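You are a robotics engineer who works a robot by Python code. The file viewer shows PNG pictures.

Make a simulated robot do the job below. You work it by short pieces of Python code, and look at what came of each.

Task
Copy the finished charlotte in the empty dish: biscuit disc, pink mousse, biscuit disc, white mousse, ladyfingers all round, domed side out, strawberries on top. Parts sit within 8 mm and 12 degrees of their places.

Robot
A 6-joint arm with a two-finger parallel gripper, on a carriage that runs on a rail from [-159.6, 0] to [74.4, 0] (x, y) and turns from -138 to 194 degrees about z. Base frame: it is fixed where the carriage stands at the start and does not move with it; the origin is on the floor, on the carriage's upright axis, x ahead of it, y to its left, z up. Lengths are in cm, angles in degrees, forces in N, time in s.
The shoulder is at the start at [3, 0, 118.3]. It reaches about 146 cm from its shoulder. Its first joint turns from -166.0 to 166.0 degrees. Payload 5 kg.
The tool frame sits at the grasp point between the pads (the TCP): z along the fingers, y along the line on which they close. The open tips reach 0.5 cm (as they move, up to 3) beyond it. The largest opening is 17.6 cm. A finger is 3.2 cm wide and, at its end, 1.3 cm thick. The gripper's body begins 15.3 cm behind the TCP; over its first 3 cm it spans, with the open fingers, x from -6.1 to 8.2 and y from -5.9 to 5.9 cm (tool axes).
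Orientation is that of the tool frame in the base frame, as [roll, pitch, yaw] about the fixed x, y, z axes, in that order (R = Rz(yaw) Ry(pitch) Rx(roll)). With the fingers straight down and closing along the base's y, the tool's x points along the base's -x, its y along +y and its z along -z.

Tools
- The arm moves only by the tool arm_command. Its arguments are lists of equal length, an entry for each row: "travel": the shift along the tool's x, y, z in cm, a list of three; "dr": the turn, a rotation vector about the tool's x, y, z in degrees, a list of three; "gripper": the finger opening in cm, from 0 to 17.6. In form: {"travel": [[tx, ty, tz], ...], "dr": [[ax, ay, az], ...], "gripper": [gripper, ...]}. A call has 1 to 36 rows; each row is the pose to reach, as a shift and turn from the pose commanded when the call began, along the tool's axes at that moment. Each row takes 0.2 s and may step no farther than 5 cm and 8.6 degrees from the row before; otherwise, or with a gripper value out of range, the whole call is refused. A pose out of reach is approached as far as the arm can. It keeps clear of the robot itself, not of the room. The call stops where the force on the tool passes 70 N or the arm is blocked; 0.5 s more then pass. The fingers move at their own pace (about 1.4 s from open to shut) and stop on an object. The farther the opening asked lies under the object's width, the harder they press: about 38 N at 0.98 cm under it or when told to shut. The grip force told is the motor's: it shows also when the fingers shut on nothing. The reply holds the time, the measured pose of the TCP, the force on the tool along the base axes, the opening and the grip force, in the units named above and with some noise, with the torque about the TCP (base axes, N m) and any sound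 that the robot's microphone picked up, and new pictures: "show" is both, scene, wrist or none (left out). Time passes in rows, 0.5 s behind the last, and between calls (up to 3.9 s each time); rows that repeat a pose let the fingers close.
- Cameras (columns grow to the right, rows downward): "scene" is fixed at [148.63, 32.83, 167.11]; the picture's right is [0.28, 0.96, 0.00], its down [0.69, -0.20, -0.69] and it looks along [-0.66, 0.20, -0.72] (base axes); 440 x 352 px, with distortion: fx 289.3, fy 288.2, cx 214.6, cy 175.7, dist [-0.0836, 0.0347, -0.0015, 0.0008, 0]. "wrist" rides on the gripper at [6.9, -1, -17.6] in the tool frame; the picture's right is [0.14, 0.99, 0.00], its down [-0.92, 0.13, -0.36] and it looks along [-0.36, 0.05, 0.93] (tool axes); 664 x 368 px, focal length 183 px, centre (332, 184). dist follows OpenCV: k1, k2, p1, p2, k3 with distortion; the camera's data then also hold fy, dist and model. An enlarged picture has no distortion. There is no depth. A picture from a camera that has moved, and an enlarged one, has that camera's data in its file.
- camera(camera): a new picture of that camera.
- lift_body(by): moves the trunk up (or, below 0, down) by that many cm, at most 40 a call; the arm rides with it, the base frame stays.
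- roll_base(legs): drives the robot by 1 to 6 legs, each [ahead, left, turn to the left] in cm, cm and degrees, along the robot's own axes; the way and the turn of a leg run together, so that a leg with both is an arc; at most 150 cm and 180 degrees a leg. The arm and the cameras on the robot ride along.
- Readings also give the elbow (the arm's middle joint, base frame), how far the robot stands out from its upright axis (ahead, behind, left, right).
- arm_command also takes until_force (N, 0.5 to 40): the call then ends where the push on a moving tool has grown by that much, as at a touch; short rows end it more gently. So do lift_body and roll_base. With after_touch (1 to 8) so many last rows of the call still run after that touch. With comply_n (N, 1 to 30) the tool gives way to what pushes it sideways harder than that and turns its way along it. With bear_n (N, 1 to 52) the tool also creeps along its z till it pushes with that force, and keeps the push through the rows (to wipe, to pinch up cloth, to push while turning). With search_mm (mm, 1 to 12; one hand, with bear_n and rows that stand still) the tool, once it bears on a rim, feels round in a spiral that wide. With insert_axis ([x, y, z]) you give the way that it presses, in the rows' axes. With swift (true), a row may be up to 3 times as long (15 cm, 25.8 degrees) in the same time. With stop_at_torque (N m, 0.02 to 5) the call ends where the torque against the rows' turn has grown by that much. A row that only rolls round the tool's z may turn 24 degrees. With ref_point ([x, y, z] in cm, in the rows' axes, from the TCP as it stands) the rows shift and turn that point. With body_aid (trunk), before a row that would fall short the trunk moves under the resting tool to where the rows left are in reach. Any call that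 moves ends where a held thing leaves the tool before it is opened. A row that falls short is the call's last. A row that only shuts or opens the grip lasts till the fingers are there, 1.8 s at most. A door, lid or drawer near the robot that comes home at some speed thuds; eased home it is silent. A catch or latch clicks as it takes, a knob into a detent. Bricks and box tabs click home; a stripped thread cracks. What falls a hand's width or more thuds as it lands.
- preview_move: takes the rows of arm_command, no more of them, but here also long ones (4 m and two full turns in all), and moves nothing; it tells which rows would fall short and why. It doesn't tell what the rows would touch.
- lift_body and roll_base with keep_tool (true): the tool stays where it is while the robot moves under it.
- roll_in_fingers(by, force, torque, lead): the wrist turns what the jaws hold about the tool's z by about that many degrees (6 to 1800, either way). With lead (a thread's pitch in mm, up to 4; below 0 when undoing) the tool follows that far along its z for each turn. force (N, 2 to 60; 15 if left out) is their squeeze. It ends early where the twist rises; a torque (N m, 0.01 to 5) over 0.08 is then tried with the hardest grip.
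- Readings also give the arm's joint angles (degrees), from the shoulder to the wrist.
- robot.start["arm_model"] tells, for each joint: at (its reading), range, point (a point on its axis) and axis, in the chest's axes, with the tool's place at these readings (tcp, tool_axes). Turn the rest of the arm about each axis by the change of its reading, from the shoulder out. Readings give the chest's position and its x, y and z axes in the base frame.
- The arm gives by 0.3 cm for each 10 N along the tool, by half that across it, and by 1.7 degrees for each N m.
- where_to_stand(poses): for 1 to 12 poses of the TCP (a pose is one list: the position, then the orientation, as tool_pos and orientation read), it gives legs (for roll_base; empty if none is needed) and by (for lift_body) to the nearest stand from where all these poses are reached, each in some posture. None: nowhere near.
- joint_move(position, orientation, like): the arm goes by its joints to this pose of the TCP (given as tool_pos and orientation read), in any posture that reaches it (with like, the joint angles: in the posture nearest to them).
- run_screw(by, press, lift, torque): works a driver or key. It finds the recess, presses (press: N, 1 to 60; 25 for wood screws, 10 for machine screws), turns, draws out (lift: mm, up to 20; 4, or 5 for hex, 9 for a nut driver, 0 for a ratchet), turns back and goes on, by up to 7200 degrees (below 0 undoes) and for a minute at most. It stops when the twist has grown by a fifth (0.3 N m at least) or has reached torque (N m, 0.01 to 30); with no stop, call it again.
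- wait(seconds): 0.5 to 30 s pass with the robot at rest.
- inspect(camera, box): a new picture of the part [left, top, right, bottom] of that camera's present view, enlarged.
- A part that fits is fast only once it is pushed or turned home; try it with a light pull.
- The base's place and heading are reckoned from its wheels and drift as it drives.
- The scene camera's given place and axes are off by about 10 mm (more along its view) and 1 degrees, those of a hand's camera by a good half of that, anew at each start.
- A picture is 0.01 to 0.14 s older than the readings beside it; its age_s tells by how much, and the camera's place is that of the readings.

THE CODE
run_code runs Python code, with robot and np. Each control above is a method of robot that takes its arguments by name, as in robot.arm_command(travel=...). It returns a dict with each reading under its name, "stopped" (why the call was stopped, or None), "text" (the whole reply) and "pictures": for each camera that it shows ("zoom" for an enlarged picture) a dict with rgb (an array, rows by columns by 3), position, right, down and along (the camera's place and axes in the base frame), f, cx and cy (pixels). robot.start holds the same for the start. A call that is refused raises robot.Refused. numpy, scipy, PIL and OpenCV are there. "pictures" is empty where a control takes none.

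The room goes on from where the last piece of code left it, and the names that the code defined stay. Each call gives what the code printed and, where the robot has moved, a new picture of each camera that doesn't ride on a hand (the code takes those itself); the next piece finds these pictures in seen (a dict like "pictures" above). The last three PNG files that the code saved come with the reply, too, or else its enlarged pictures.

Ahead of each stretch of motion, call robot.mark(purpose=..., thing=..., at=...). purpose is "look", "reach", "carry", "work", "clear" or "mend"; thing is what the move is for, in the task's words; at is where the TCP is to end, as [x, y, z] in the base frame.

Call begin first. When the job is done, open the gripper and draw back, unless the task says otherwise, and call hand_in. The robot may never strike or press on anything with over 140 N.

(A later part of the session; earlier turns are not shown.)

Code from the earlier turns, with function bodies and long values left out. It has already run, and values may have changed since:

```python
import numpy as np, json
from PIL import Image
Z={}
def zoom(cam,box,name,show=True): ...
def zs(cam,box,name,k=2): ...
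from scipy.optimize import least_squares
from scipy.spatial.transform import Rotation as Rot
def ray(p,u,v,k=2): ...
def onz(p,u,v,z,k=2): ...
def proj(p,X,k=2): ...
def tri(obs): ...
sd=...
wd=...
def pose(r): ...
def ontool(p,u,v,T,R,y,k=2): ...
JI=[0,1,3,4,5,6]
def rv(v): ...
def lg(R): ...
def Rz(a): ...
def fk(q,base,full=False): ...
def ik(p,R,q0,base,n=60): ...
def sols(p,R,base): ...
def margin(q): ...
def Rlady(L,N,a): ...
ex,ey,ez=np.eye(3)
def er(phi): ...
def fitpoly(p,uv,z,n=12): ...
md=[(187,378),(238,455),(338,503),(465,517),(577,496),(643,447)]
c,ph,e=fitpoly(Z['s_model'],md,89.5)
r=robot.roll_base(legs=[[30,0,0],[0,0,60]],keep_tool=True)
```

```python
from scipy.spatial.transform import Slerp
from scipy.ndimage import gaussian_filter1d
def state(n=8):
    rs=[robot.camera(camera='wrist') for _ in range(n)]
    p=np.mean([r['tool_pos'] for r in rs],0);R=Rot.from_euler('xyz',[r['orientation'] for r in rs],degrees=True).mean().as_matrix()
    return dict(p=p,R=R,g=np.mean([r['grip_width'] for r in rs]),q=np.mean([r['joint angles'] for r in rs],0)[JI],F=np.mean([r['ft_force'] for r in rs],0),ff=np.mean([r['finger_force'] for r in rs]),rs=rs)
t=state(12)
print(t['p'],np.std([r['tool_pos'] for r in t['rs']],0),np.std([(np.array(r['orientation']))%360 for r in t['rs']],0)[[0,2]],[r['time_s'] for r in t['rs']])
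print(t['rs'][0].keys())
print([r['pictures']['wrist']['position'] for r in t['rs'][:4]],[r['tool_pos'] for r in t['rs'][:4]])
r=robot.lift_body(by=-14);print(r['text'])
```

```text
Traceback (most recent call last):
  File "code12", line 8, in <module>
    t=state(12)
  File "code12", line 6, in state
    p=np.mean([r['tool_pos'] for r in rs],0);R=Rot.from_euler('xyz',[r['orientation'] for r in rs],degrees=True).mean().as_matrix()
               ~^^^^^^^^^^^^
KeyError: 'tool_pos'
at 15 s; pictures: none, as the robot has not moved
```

```python
rs=[robot.camera(camera='wrist') for _ in range(6)]
print(rs[0].keys(),rs[0]['text'])
for r in rs:
    p=r['pictures']['wrist'];print(p['position'],p['along'].tolist(),p['right'].tolist(),p['age_s'])
print(np.abs(rs[0]['pictures']['wrist']['rgb'].astype(int)-rs[1]['pictures']['wrist']['rgb']).mean())
```

```text
dict_keys(['stopped', 'text', 'taken', 'pictures']) taken
[ 77.64  17.06 131.45] [0.3634, 0.0512, -0.9302] [-0.1337, 0.991, 0.0023] 0.078
[ 77.64  17.06 131.45] [0.3634, 0.0512, -0.9302] [-0.1337, 0.991, 0.0023] 0.078
[ 77.64  17.06 131.45] [0.3634, 0.0512, -0.9302] [-0.1337, 0.991, 0.0023] 0.078
[ 77.64  17.06 131.45] [0.3634, 0.0512, -0.9302] [-0.1337, 0.991, 0.0023] 0.078
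[ 77.64  17.06 131.45] [0.3634, 0.0512, -0.9302] [-0.1337, 0.991, 0.0023] 0.078
[ 77.64  17.06 131.45] [0.3634, 0.0512, -0.9302] [-0.1337, 0.991, 0.0023] 0.078
3.228209031779291
at 15 s; pictures: none, as the robot has not moved
```

```python
def camR(p): return np.c_[p['right'],p['down'],p['along']]
def mount(r,p):
    T,R=pose(r);return R.T@(p['position']-T),R.T@camR(p)
np.set_printoptions(precision=4)
print(*mount(robot.start,robot.start['pictures']['wrist']))
print(*mount(dict(tool_pos=[84.75,18.06,113.83],orientation=[179.9,.2,179.8]),rs[0]['pictures']['wrist']))
r=robot.lift_body(by=-14);print(r['text'])
last=r
w=robot.camera(camera='wrist')['pictures']['wrist']
print(*mount(r,w))
Image.fromarray(w['rgb']).resize((1328,736),Image.LANCZOS).save('w.png')
```

```text
[  6.9632  -0.9587 -17.6342] [[ 0.1354 -0.9219 -0.3631]
 [ 0.9908  0.1258  0.0501]
 [-0.0005 -0.3664  0.9305]]
[  7.0449  -0.994  -17.6465] [[ 0.1371 -0.9227 -0.36  ]
 [ 0.9905  0.1275  0.0508]
 [-0.001  -0.3636  0.9316]]
time_s: 17.4
tool_pos: [84.85, 18.07, 99.84]
orientation: [179.9, 0.2, 179.8]
ft_force: [0.5, 0.0, 0.0]
moment: [-0.03, 0.02, -0.02]
grip_width: 17.59
finger_force: 0.0
joint angles: [44.1, 14.7, 0.0, 124.9, 0.1, 40.2, 16.4]
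elbow: [51.88, 8.53, 165.73]
trunk travel left (down, up): [-1.0, 34.0]
robot x, y, heading: [30.75, 0.17, 60.2]
stands out: [53.4, 117.1, 192.0, 64.7]
chest position: [30.61, 0.05, 104.31]
chest axes: [[0.4945, 0.8692, -0.0001], [-0.8692, 0.4945, 0.0001], [0.0001, 0.0001, 1.0]]
[  7.095   -0.9442 -17.6665] [[ 0.1388 -0.9227 -0.3596]
 [ 0.9903  0.1294  0.0501]
 [ 0.0002 -0.3631  0.9317]]
at 17 s; pictures: scene, w.png
```

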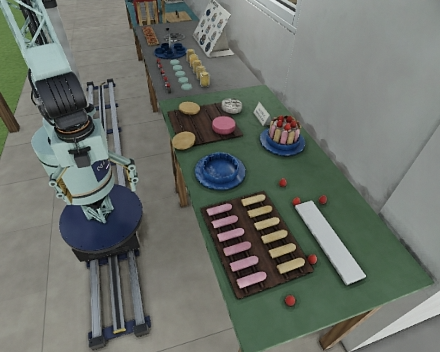

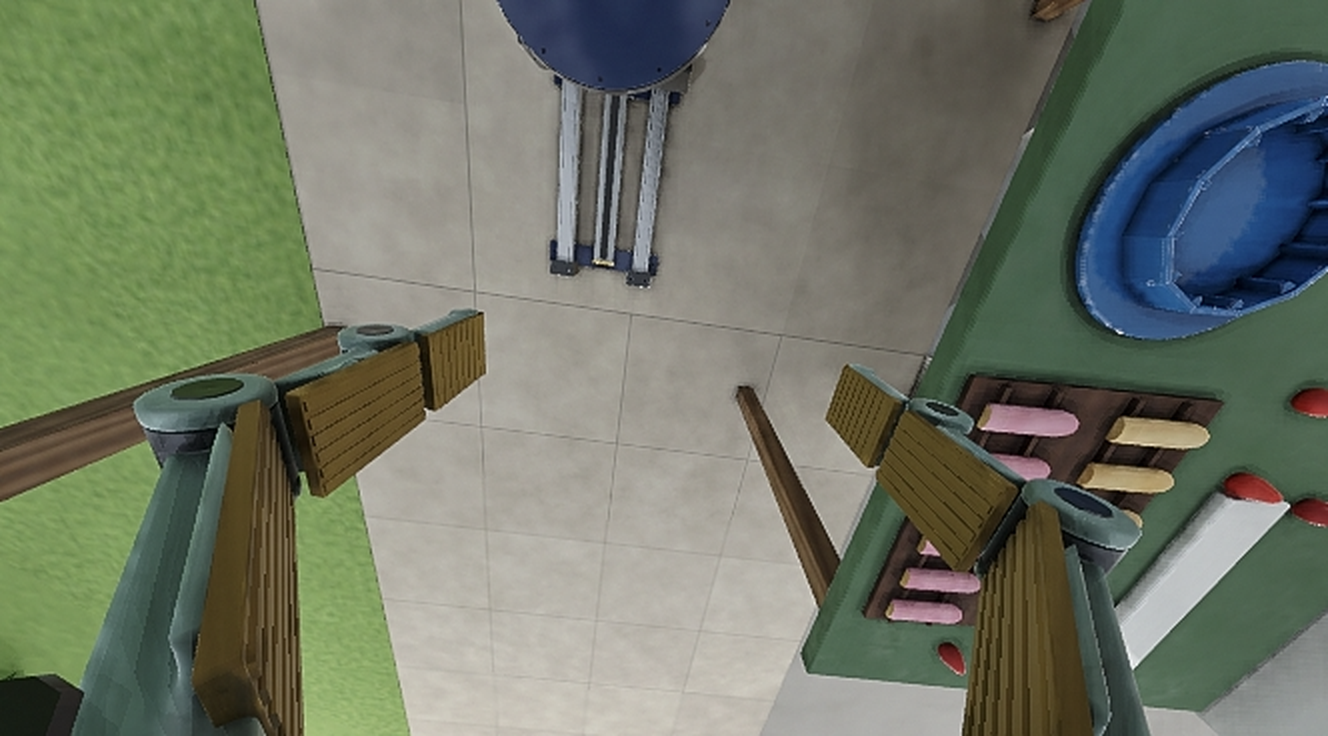

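```python
np.set_printoptions(precision=2)
def nrm(a,b):
    n=np.array([a,b,1.]);return n/np.linalg.norm(n)
def circ_res(p,uv,c,n,rad,k=2):
    out=[]
    for a in uv:
        o,d=ray(p,*a,k);X=o+d*((c-o)@n)/(d@n);out.append(np.linalg.norm(X-c)-rad)
    return out
def fitdisc1(p,uv,z):
    c0=np.mean([onz(p,*a,z) for a in uv],0)
    r=least_squares(lambda x:circ_res(p,uv,np.r_[x[:2],z],nrm(x[2],x[3]),x[4]),[c0[0],c0[1],0,0,5])
    x=r.x;return x[:2],'tilt',np.degrees(np.arctan(np.hypot(x[2],x[3]))).round(1),'downhill az',np.degrees(np.arctan2(x[3],x[2])).round(),'r',x[4].round(2),np.abs(r.fun).max().round(2)
print(fitdisc1(Z['s_d1'],[(226,385),(250,322),(320,262),(440,227),(530,240),(590,285),(610,340),(590,400),(520,460),(400,494),(310,487),(245,445)],87.8))
print(fitdisc1(Z['s_d2'],[(304,325),(335,272),(450,242),(560,262),(635,305),(663,350),(630,402),(520,432),(400,412),(330,370)],88))
print(fitdisc1(Z['s_mousse'],[(266,460),(310,398),(420,371),(530,395),(579,460),(540,528),(420,556),(305,525)],89.5))
print(fitdisc1(Z['s_mousse'],[(396,180),(425,138),(510,122),(620,150),(679,210),(650,260),(570,277),(470,257),(415,218)],89))
```

```text
(array([51.48, 47.51]), 'tilt', np.float64(7.5), 'downhill az', np.float64(-77.0), 'r', np.float64(5.07), np.float64(0.07))
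(array([27.78, 55.52]), 'tilt', np.float64(8.9), 'downhill az', np.float64(92.0), 'r', np.float64(5.07), np.float64(0.07))
(array([47.06, 67.1 ]), 'tilt', np.float64(0.6), 'downhill az', np.float64(-146.0), 'r', np.float64(5.12), np.float64(0.05))
(array([32.64, 75.99]), 'tilt', np.float64(7.5), 'downhill az', np.float64(84.0), 'r', np.float64(5.08), np.float64(0.06))
at 17 s; pictures: none, as the robot has not moved
```

```python
MT=np.array([6.9,-1.0,-17.6])
MR=Rot.from_matrix([[0.1371,-0.9224,-0.3609],[0.9905,0.1276,0.0503],[-0.0004,-0.3644,0.9313]]).as_matrix()
def ortho(R): return Rot.from_matrix(R).as_matrix()
def campose(p):
    R=ortho(camR(p))@MR.T;return np.array(p['position'])-R@MT,R
C=dict(zip(('p','R'),campose(w)));C['g']=17.6
C['p']=(C['p']+np.array(last['tool_pos']))/2
BASE=[30.6,0.05,60.35,104.3]
LOG=[]
def plan(wps,v=4.2,wv=7.6,acc=1.6,blend=2.0,vend=None):
    # wps: list of (p,R,g); smooth rows from the commanded pose
    pts=[(C['p'],C['R'],C['g'])]+[(np.array(a,float),b,c) for a,b,c in wps]
    P=[];Q=[];G=[]
    for (p0,R0,g0),(p1,R1,g1) in zip(pts[:-1],pts[1:]):
        d=lg(R0.T@R1);Lq=max(np.linalg.norm(p1-p0),np.degrees(np.linalg.norm(d))*v/wv,1e-3);n=max(int(np.ceil(Lq/0.05)),2)
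        s=np.arange(n)/n
        P+=list(p0+np.outer(s,p1-p0));G+=list(g0+s*(g1-g0));Q+=list((Rot.from_matrix(R0)*Rot.from_rotvec(np.outer(s,d))).as_quat())
    P.append(pts[-1][0]);G.append(pts[-1][2]);Q.append(Rot.from_matrix(pts[-1][1]).as_quat())
    Q=np.array(Q)
    for i in range(1,len(Q)):
        if Q[i]@Q[i-1]<0:Q[i]*=-1
    X=np.c_[np.array(P),Q,G]
    if blend>0 and len(wps)>1:
        m=len(X)-1;Xp=np.r_[2*X[0]-X[m:0:-1],X,2*X[-1]-X[-2::-1]]
        X=gaussian_filter1d(Xp,min(blend/0.05/2,m/5),axis=0)[m:2*m+1]
    Rs=Rot.from_quat(X[:,3:7])
    ds=np.maximum(np.linalg.norm(np.diff(X[:,:3],axis=0),axis=1),np.degrees((Rs[:-1].inv()*Rs[1:]).magnitude())*v/wv)+1e-9
    s=np.r_[0,np.cumsum(ds)];Ls=s[-1];sm=(s[1:]+s[:-1])/2
    ae=acc if vend is None else vend
    vel=np.minimum(v,np.minimum(np.sqrt(2*acc*sm),np.sqrt(2*ae*(Ls-sm))))
    t=np.r_[0,np.cumsum(ds/vel)];n=max(int(np.ceil(t[-1])),1)
    idx=np.interp(np.arange(1,n+1)*t[-1]/n,t,np.arange(len(X)))
    Y=np.array([np.interp(idx,np.arange(len(X)),X[:,j]) for j in range(8)]).T
    return [(y[:3],Rot.from_quat(y[3:7]).as_matrix(),float(np.clip(y[7],0,17.6))) for y in Y]
def rel(rows):
    return dict(travel=[(C['R'].T@(p-C['p'])).round(4).tolist() for p,R,g in rows],dr=[np.degrees(lg(C['R'].T@R)).round(4).tolist() for p,R,g in rows],gripper=[round(g,3) for p,R,g in rows])
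def qpath(rows,q=None):
    q=np.array(last['joint angles'])[JI] if q is None else q;Qs=[q]
    for p,R,g in rows:
        q,ok=ik(p,R,q,BASE);Qs.append(q)
        if not ok: print('ik fail')
    return np.array(Qs)
def run(rows,check=True,**kw):
    global last
    if check:
        Qs=qpath(rows);m=min(margin(q) for q in Qs[1:]);st=np.abs(np.diff(Qs,axis=0)).max()
        if m<1 or st>25: print(Qs.round());raise Exception('joint path %.1f %.1f'%(m,st))
    while rows:
        part,rows=rows[:36],rows[36:]
        r=robot.arm_command(**rel(part),**kw);last=r
        C['p'],C['R'],C['g']=part[-1]
        wp=robot.camera(camera='wrist')['pictures']['wrist'];T,R=pose(r);Tc,Rc=campose(wp)
        LOG.append(dict(cp=C['p'],cR=C['R'],T=T,R=R,Tc=Tc,Rc=Rc,g=r['grip_width'],pic=wp))
        print('t',r['time_s'],'rows',len(part),'pos',T,'err',T-C['p'],Tc-C['p'],'rot',np.degrees(lg(R@C['R'].T)),np.degrees(lg(Rc@C['R'].T)),'g',r['grip_width'],r['finger_force'],'F',r['ft_force'],'q',np.round(np.array(r['joint angles'])[JI]),r['stopped'] or '',[r[k] for k in r if 'sound' in k or 'heard' in k] or '')
        if r['stopped']:
            print(r['text']);C['p'],C['R']=Tc,Rc;break
    return r
def go(wps,**kw):
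    pk={k:kw.pop(k) for k in ('v','wv','acc','blend','vend') if k in kw}
    return run(plan(wps,**pk),**kw)
def Rdown(az,n=ez):
    # tool z along -n, tool x (camera side) toward azimuth az
    z=-np.array(n,float);x=er(az);x=x-z*(x@z);x/=np.linalg.norm(x);return np.c_[x,np.cross(z,x),z]
def wfull(name='w'):
    p=robot.camera(camera='wrist')['pictures']['wrist'];Z[name]=p
    Image.fromarray(p['rgb']).resize((1328,736),Image.LANCZOS).save(name+'.png');return p
def wz(X,rad,name,show=True):
    p=robot.camera(camera='wrist')['pictures']['wrist']
    X=np.atleast_2d(X);pts=np.concatenate([X+rad*d for d in np.r_[np.eye(3),-np.eye(3)]]);uv=proj(p,pts,1)
    box=[int(max(0,uv[:,0].min())),int(max(0,uv[:,1].min())),int(min(664,uv[:,0].max()+1)),int(min(368,uv[:,1].max()+1))]
    return zs('wrist',box,name) if show else zoom('wrist',box,name,False)
robot.mark(purpose='reach',thing='biscuit disc',at=[51,48.5,90])
go([([65,44,100],Rdown(235),15)])
wfull('a1');wz([72,59,89],8.5,'a1_dish');wz([51,49,87.5],6.5,'a1_d1')
```

```text
t 20.1 rows 11 pos [ 65.03  43.97 100.  ] err [ 0.03 -0.03  0.  ] [ 0.   -0.04 -0.02] rot [ 0.   0.  -0.4] [-0.1   0.03 -0.32] g 15.04 0.0 F [-0.3, -0.5, 0.8] q [  9.  13. 127.   0.  40.  -3.]
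at 20 s; pictures: scene, a1.png, a1_dish.png, a1_d1.png
```

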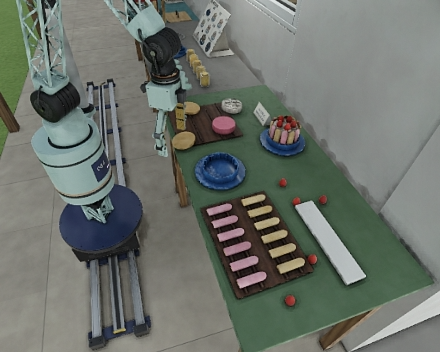

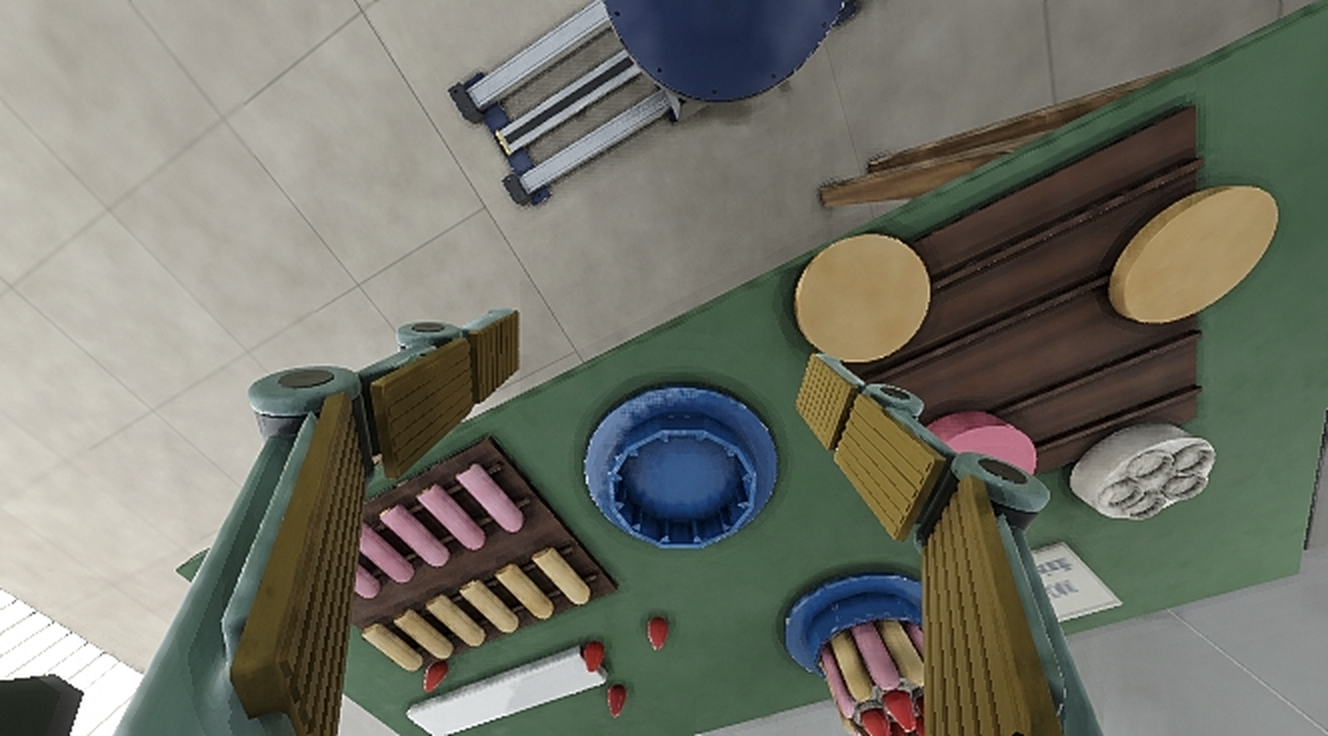

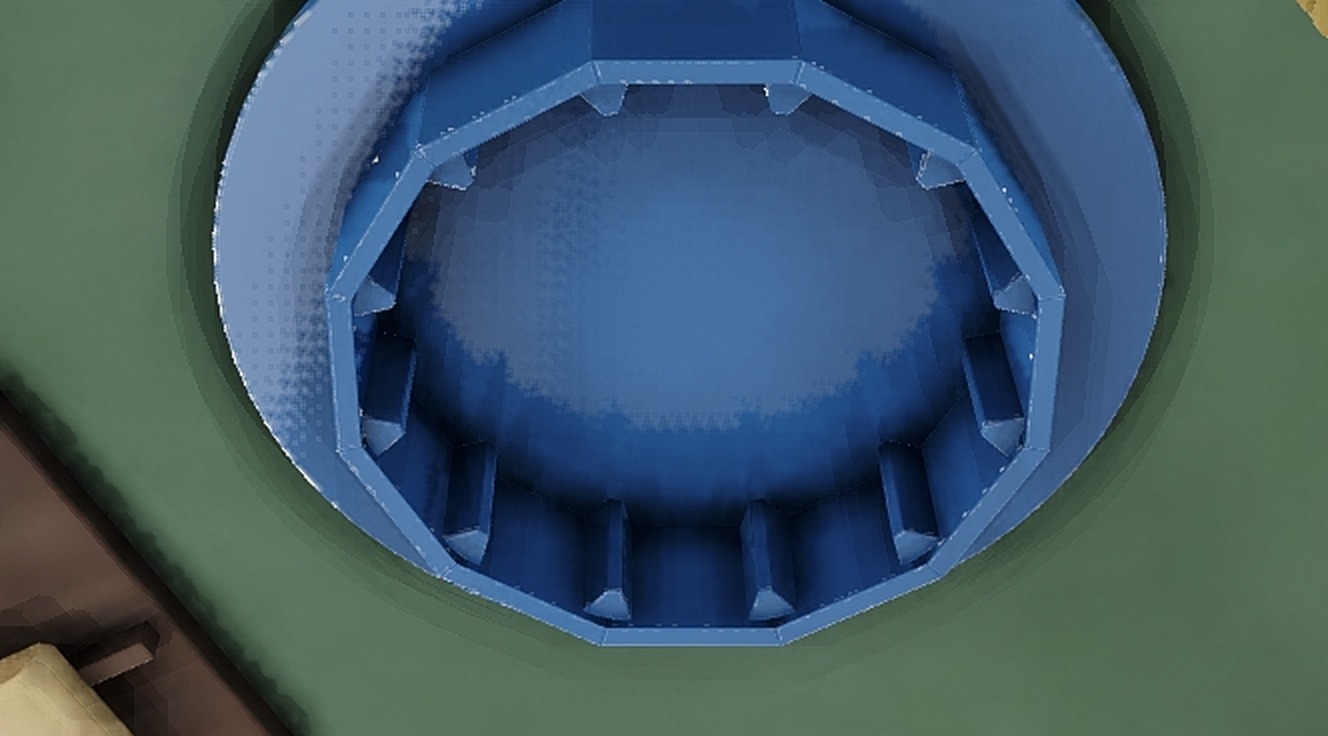

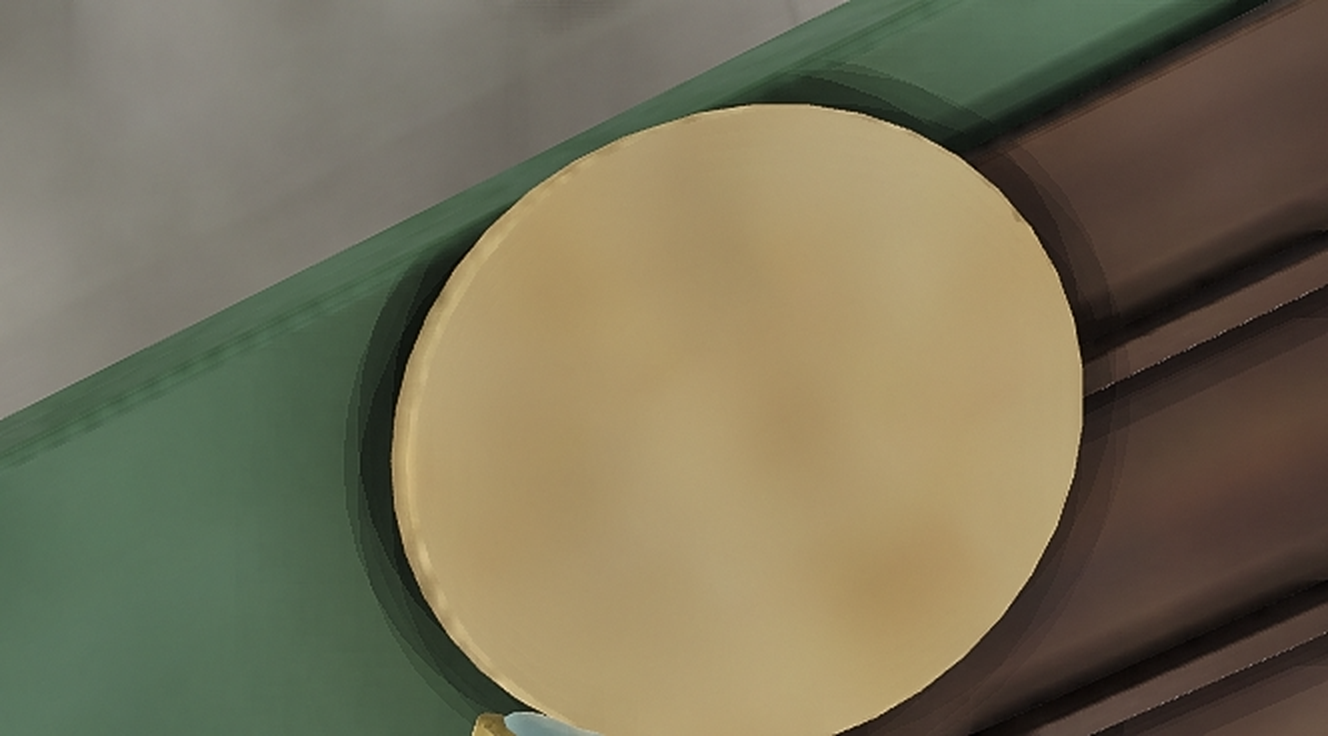

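```python
zs('wrist',[385,280,480,368],'a1_model');zs('wrist',[170,210,320,340],'a1_lady');zs('wrist',[440,40,650,270],'a1_board')
zoom('wrist',[190,150,290,210],'a1_fL',False);zoom('wrist',[370,165,470,225],'a1_fR',False)
zoom('wrist',[530,205,615,265],'a1_white',False);zoom('wrist',[548,85,645,168],'a1_d2',False);zoom('wrist',[395,110,470,190],'a1_d1b',False);zoom('wrist',[190,295,345,368],'a1_berry',False)
print(Z['a1_dish']['position'],Z['a1']['position'])
```

```text
[ 61.84  37.78 117.59] [ 61.84  37.78 117.59]
at 20 s; pictures: a1_model.png, a1_lady.png, a1_board.png
```

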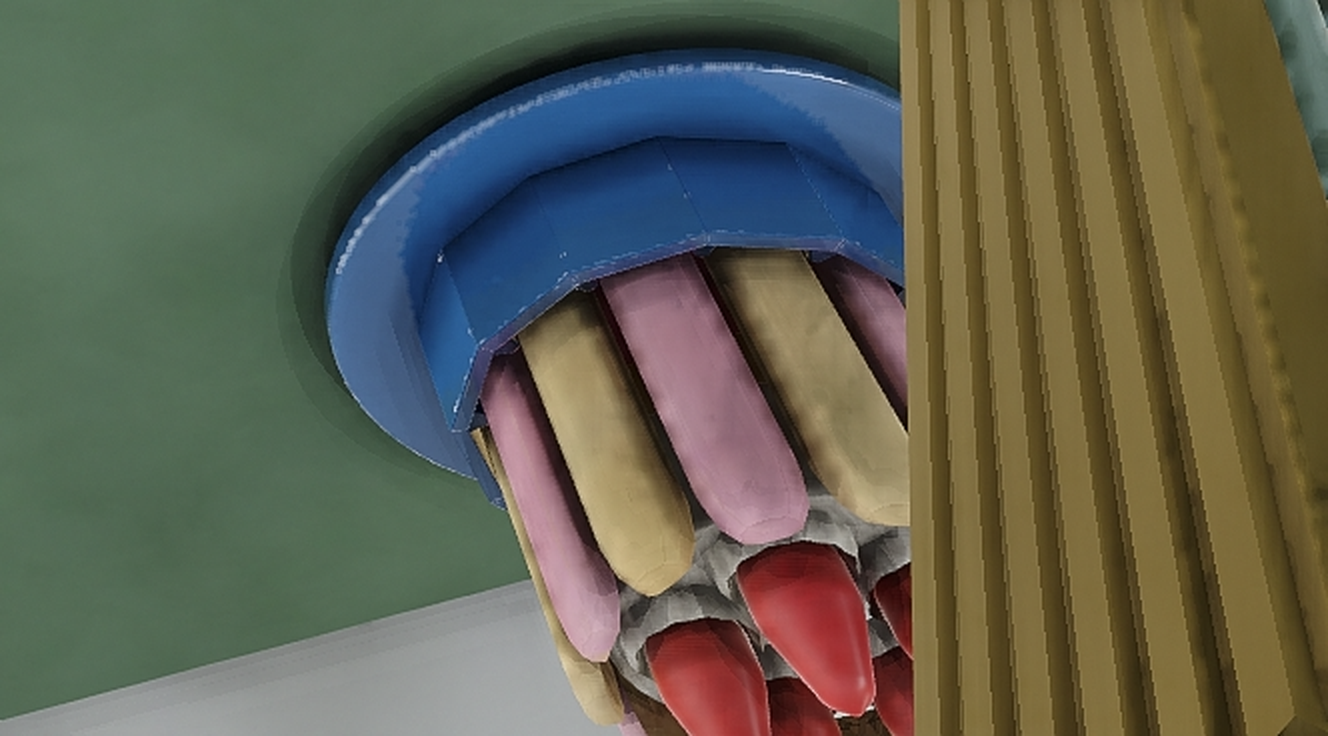

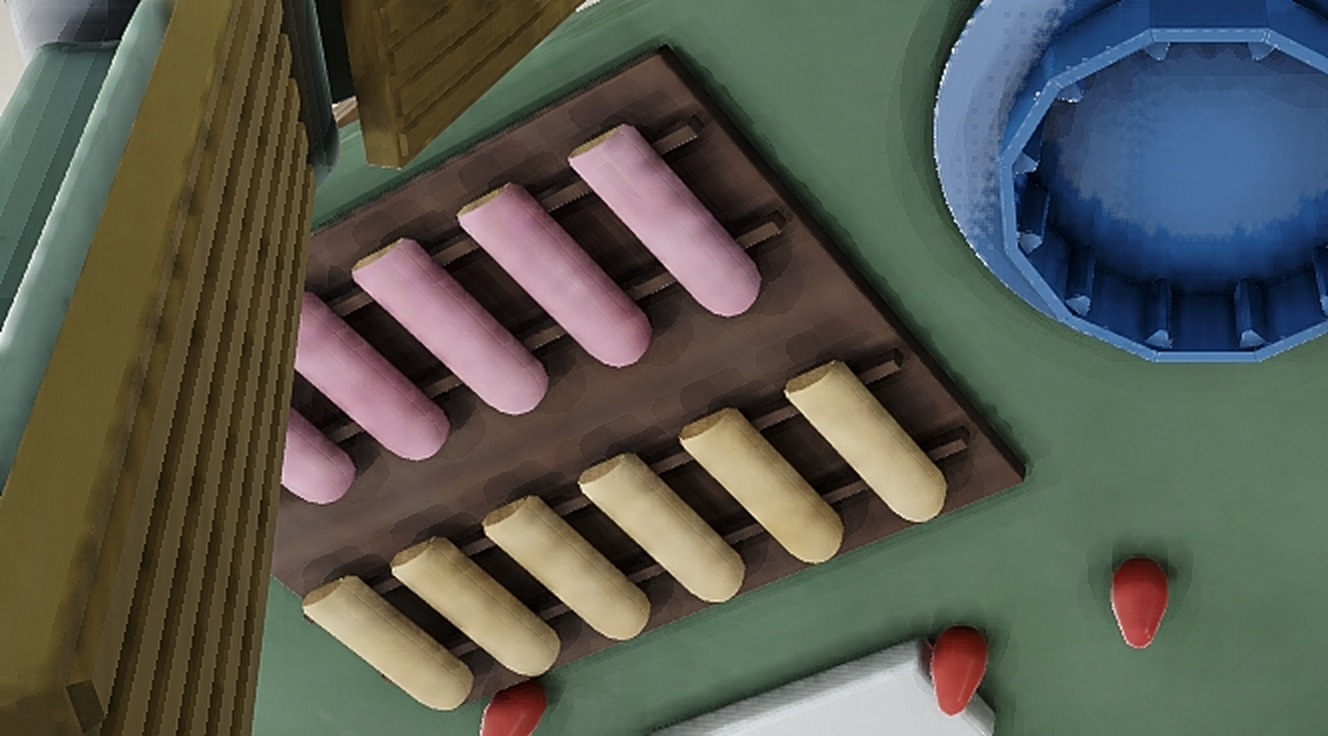

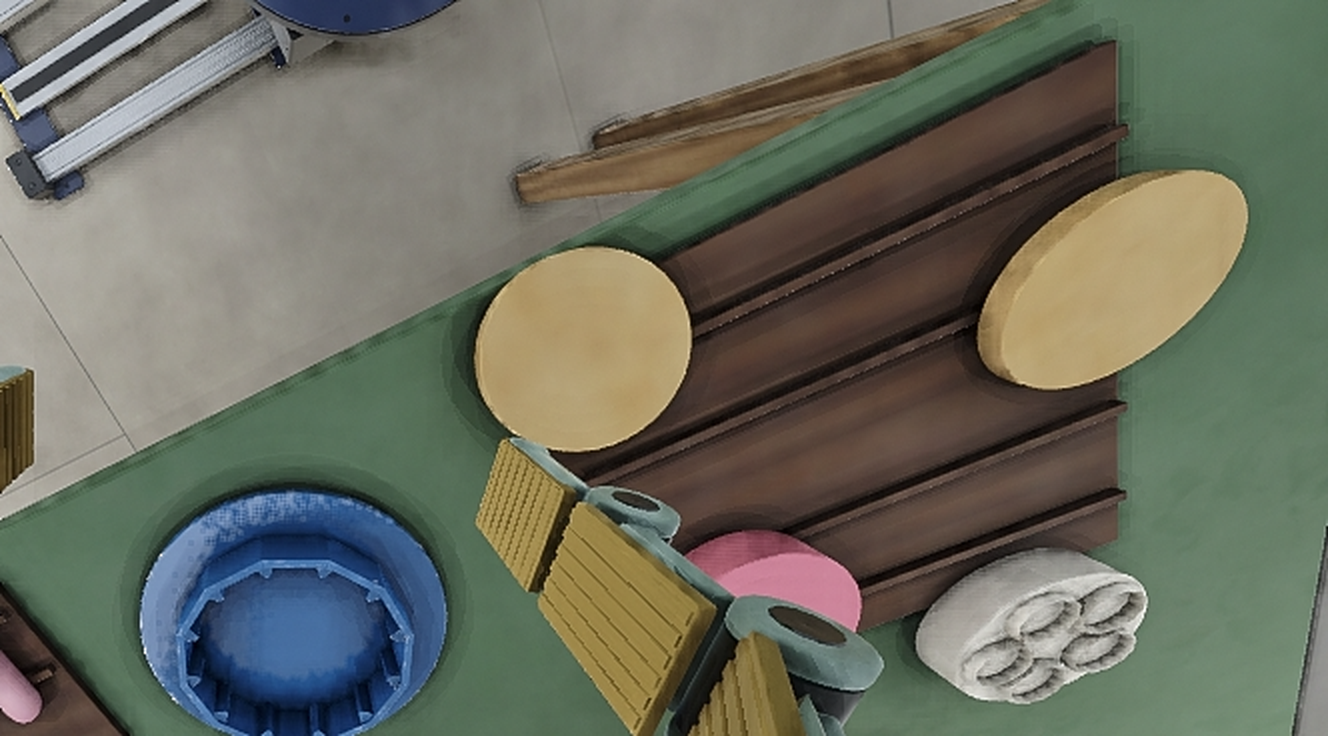

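```python
d1uv=[(410,450),(440,300),(520,205),(650,127),(780,103),(900,126),(1020,215),(1078,350),(1075,470),(1020,595),(900,700),(445,610)]
for z in (87,87.8,88.5):print(fitdisc1(Z['a1_d1'],d1uv,z))
n1=np.sin(np.radians(7.5))*er(-80)+np.cos(np.radians(7.5))*ez
c1=np.array([50.3,50.0,87.8])
go([(c1+n1*7,Rdown(280,n1),12.0)])
wfull('a2');wz(c1,7,'a2_d1');wz([72,59,89],9,'a2_dish')
```

```text
(array([49.8 , 50.51]), 'tilt', np.float64(13.5), 'downhill az', np.float64(-85.0), 'r', np.float64(5.21), np.float64(0.08))
(array([50.12, 50.18]), 'tilt', np.float64(13.5), 'downhill az', np.float64(-85.0), 'r', np.float64(5.08), np.float64(0.08))
(array([50.39, 49.89]), 'tilt', np.float64(13.5), 'downhill az', np.float64(-85.0), 'r', np.float64(4.96), np.float64(0.08))
t 22.5 rows 9 pos [50.52 49.21 94.64] err [ 0.06  0.11 -0.1 ] [-0.02 -0.09 -0.13] rot [-0.05 -0.31 -0.24] [ 0.04 -0.49 -0.22] g 12.06 0.1 F [-0.6, 0.9, -0.1] q [ -5.  13. 137.  10.  23. -43.]
at 22 s; pictures: scene, a2.png, a2_d1.png, a2_dish.png
```

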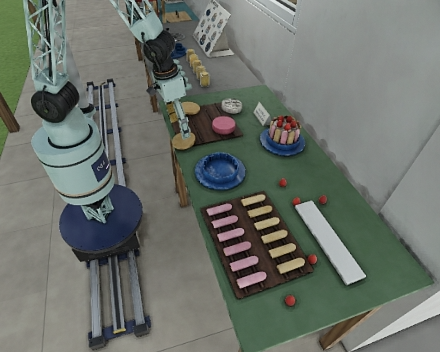

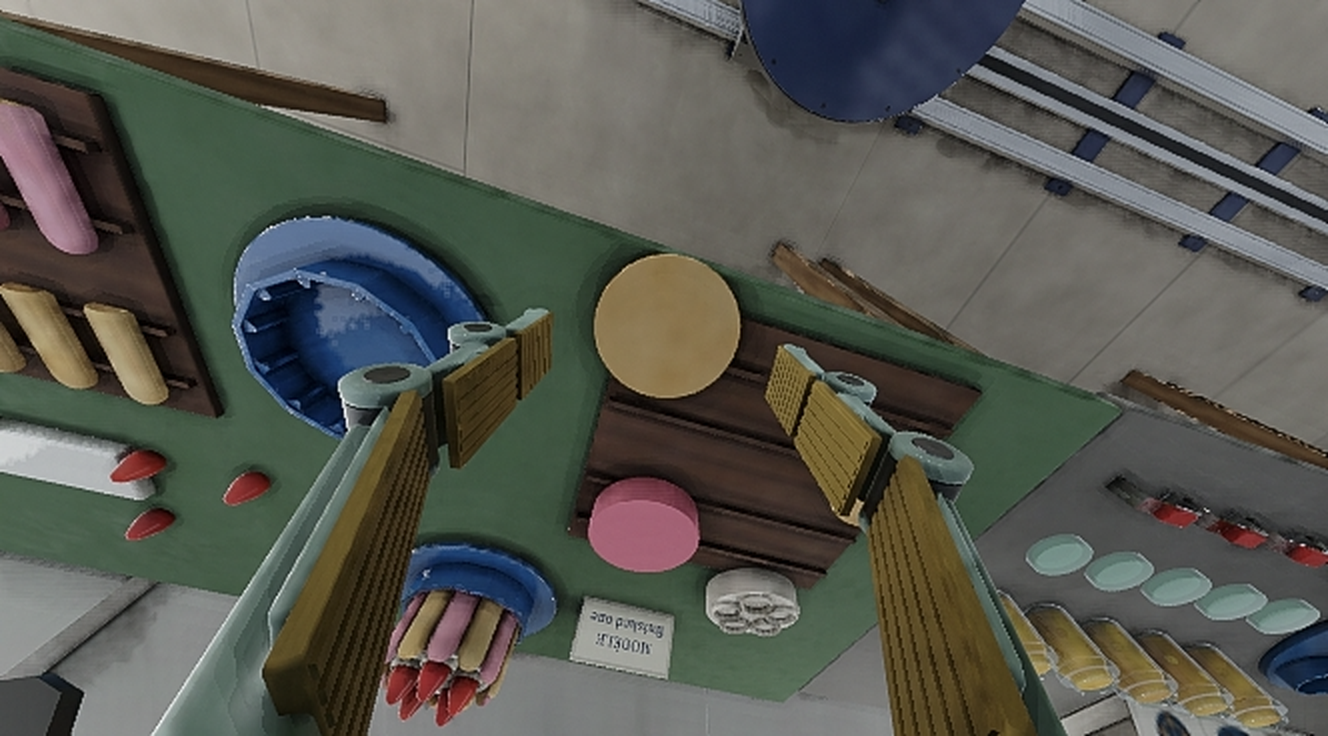

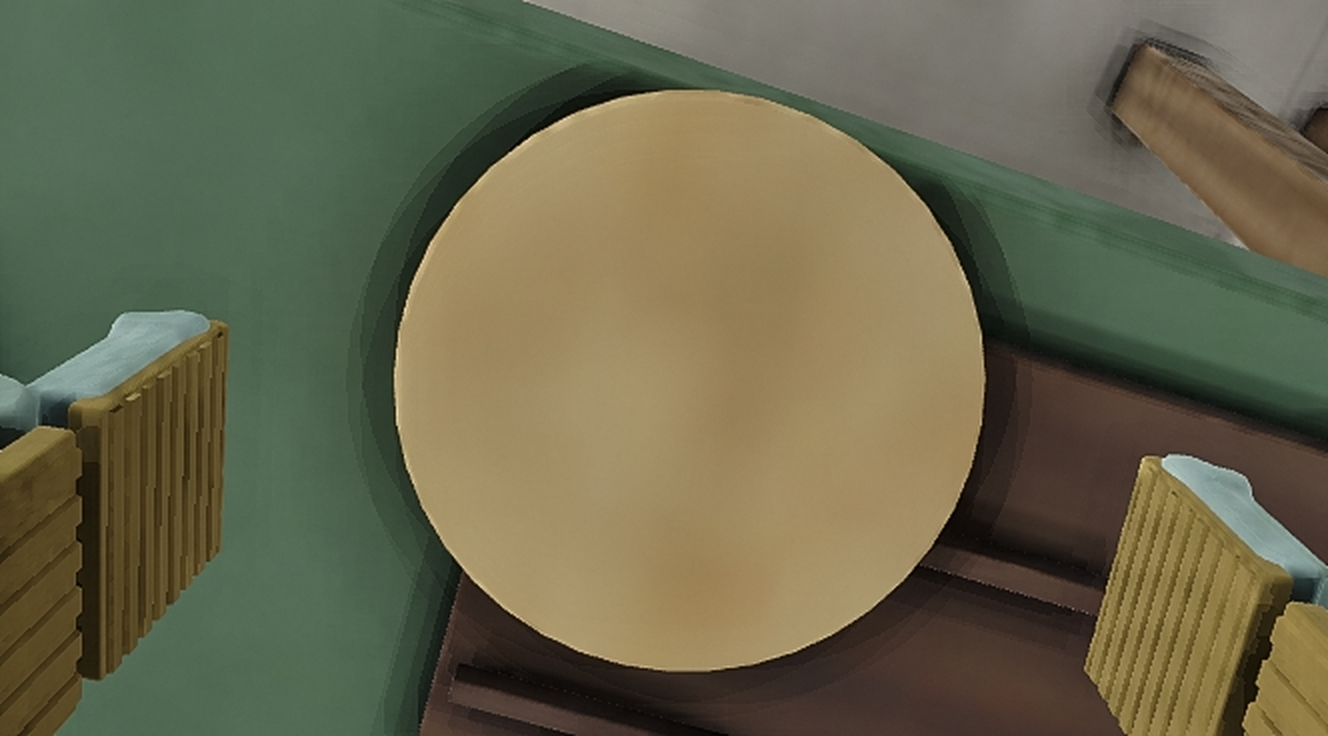

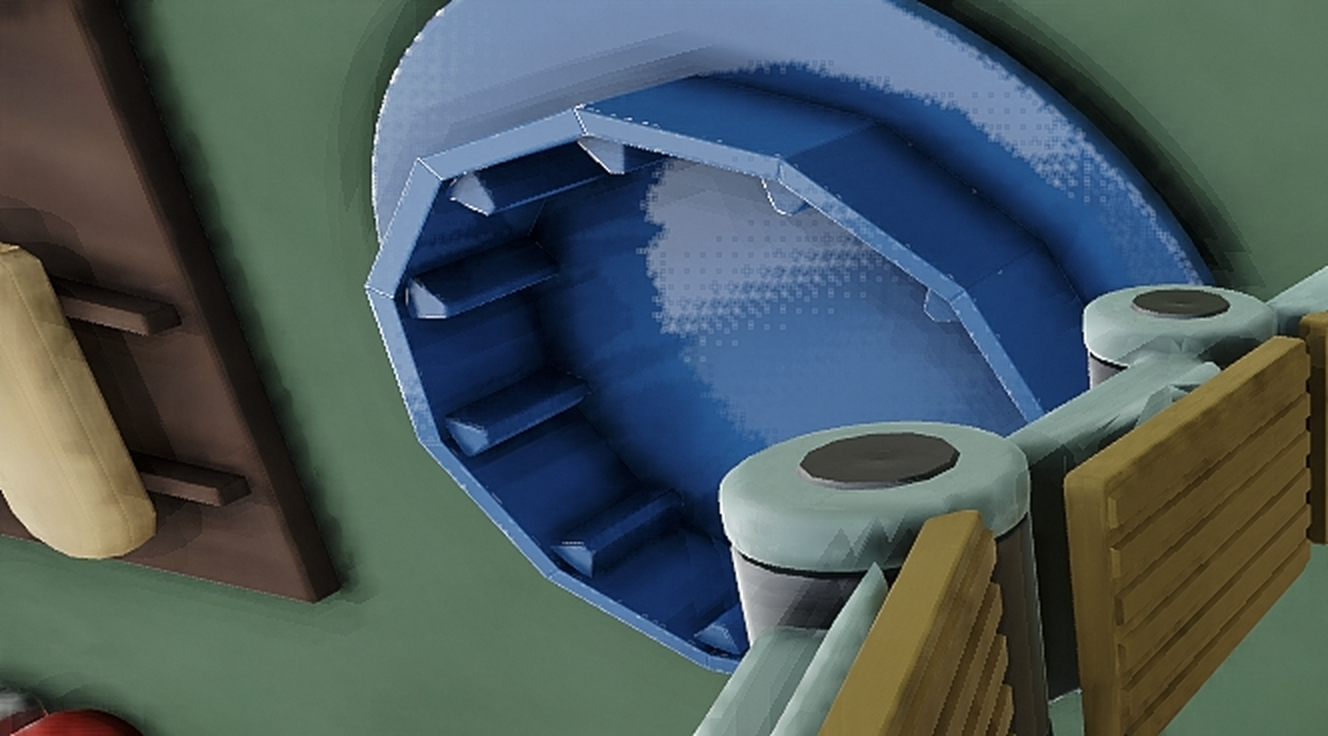

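```python
zs('wrist',[185,265,290,365],'a2_model');zs('wrist',[275,165,500,325],'a2_board');zs('wrist',[0,25,150,275],'a2_lady')
zoom('wrist',[215,148,285,205],'a2_fL',False);zoom('wrist',[375,165,445,225],'a2_fR',False)
zoom('wrist',[290,233,355,290],'a2_pink',False);zoom('wrist',[345,278,410,322],'a2_white',False);zoom('wrist',[45,215,145,278],'a2_berry',False)
```

```text
at 22 s; pictures: a2_model.png, a2_board.png, a2_lady.png
```

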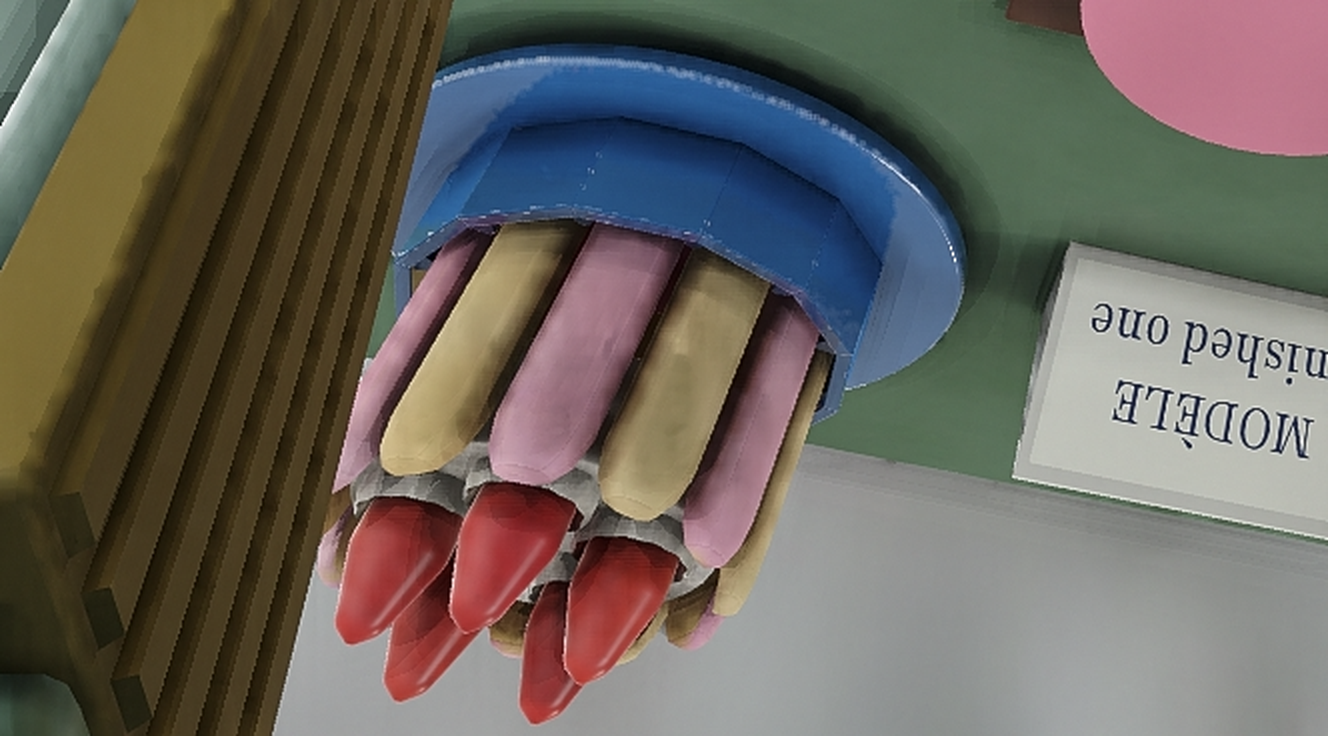

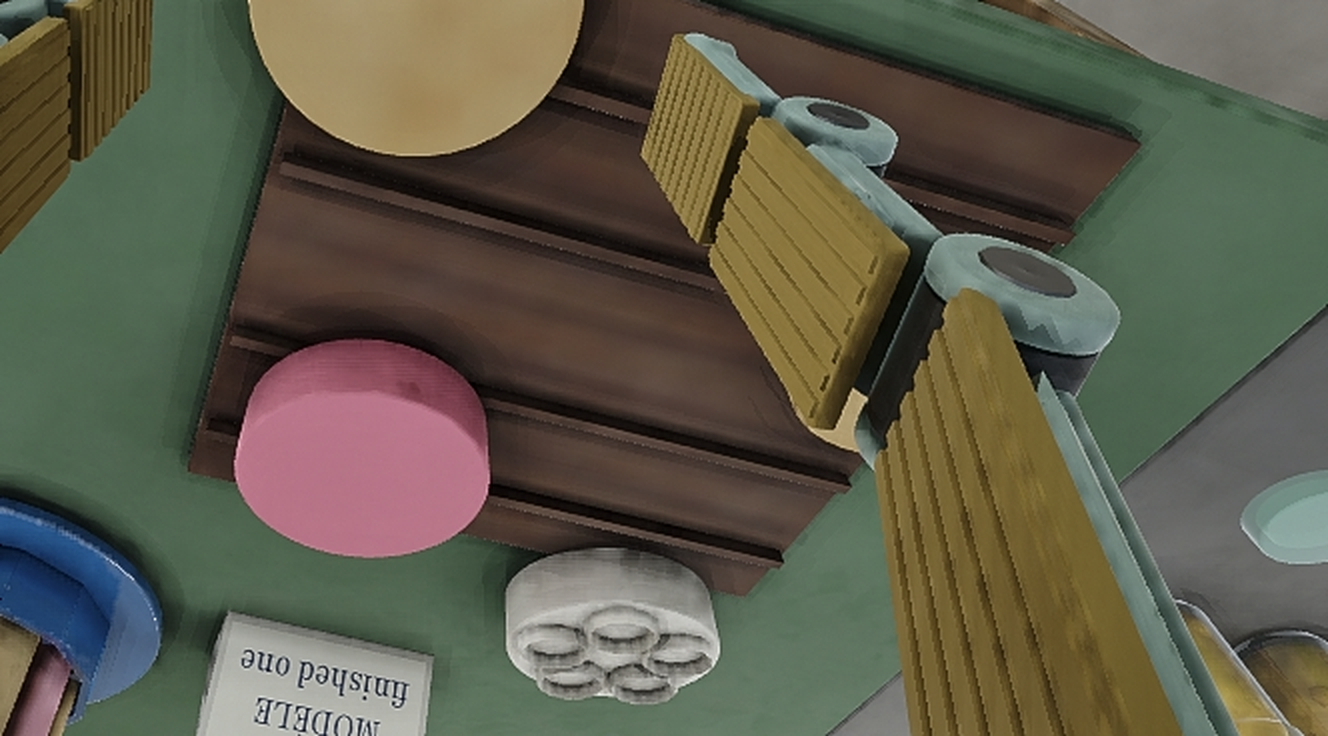

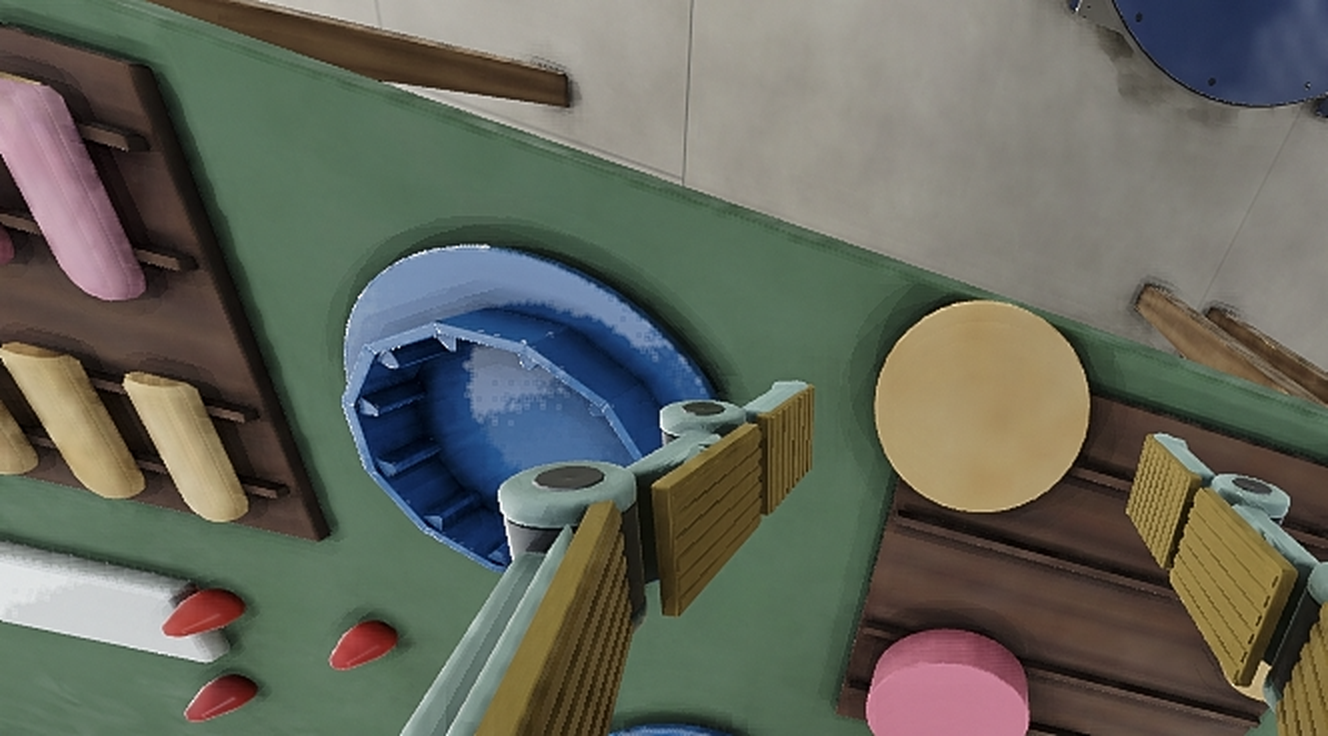

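```python
def sv(name,k=2):
    im=Image.fromarray(Z[name]['rgb']); im.resize((im.width*k,im.height*k),Image.LANCZOS).save(name+'.png')
sv('a2_fL');sv('a2_fR');sv('a2_pink')
```

```text
at 22 s; pictures: a2_fL.png, a2_fR.png, a2_pink.png
```

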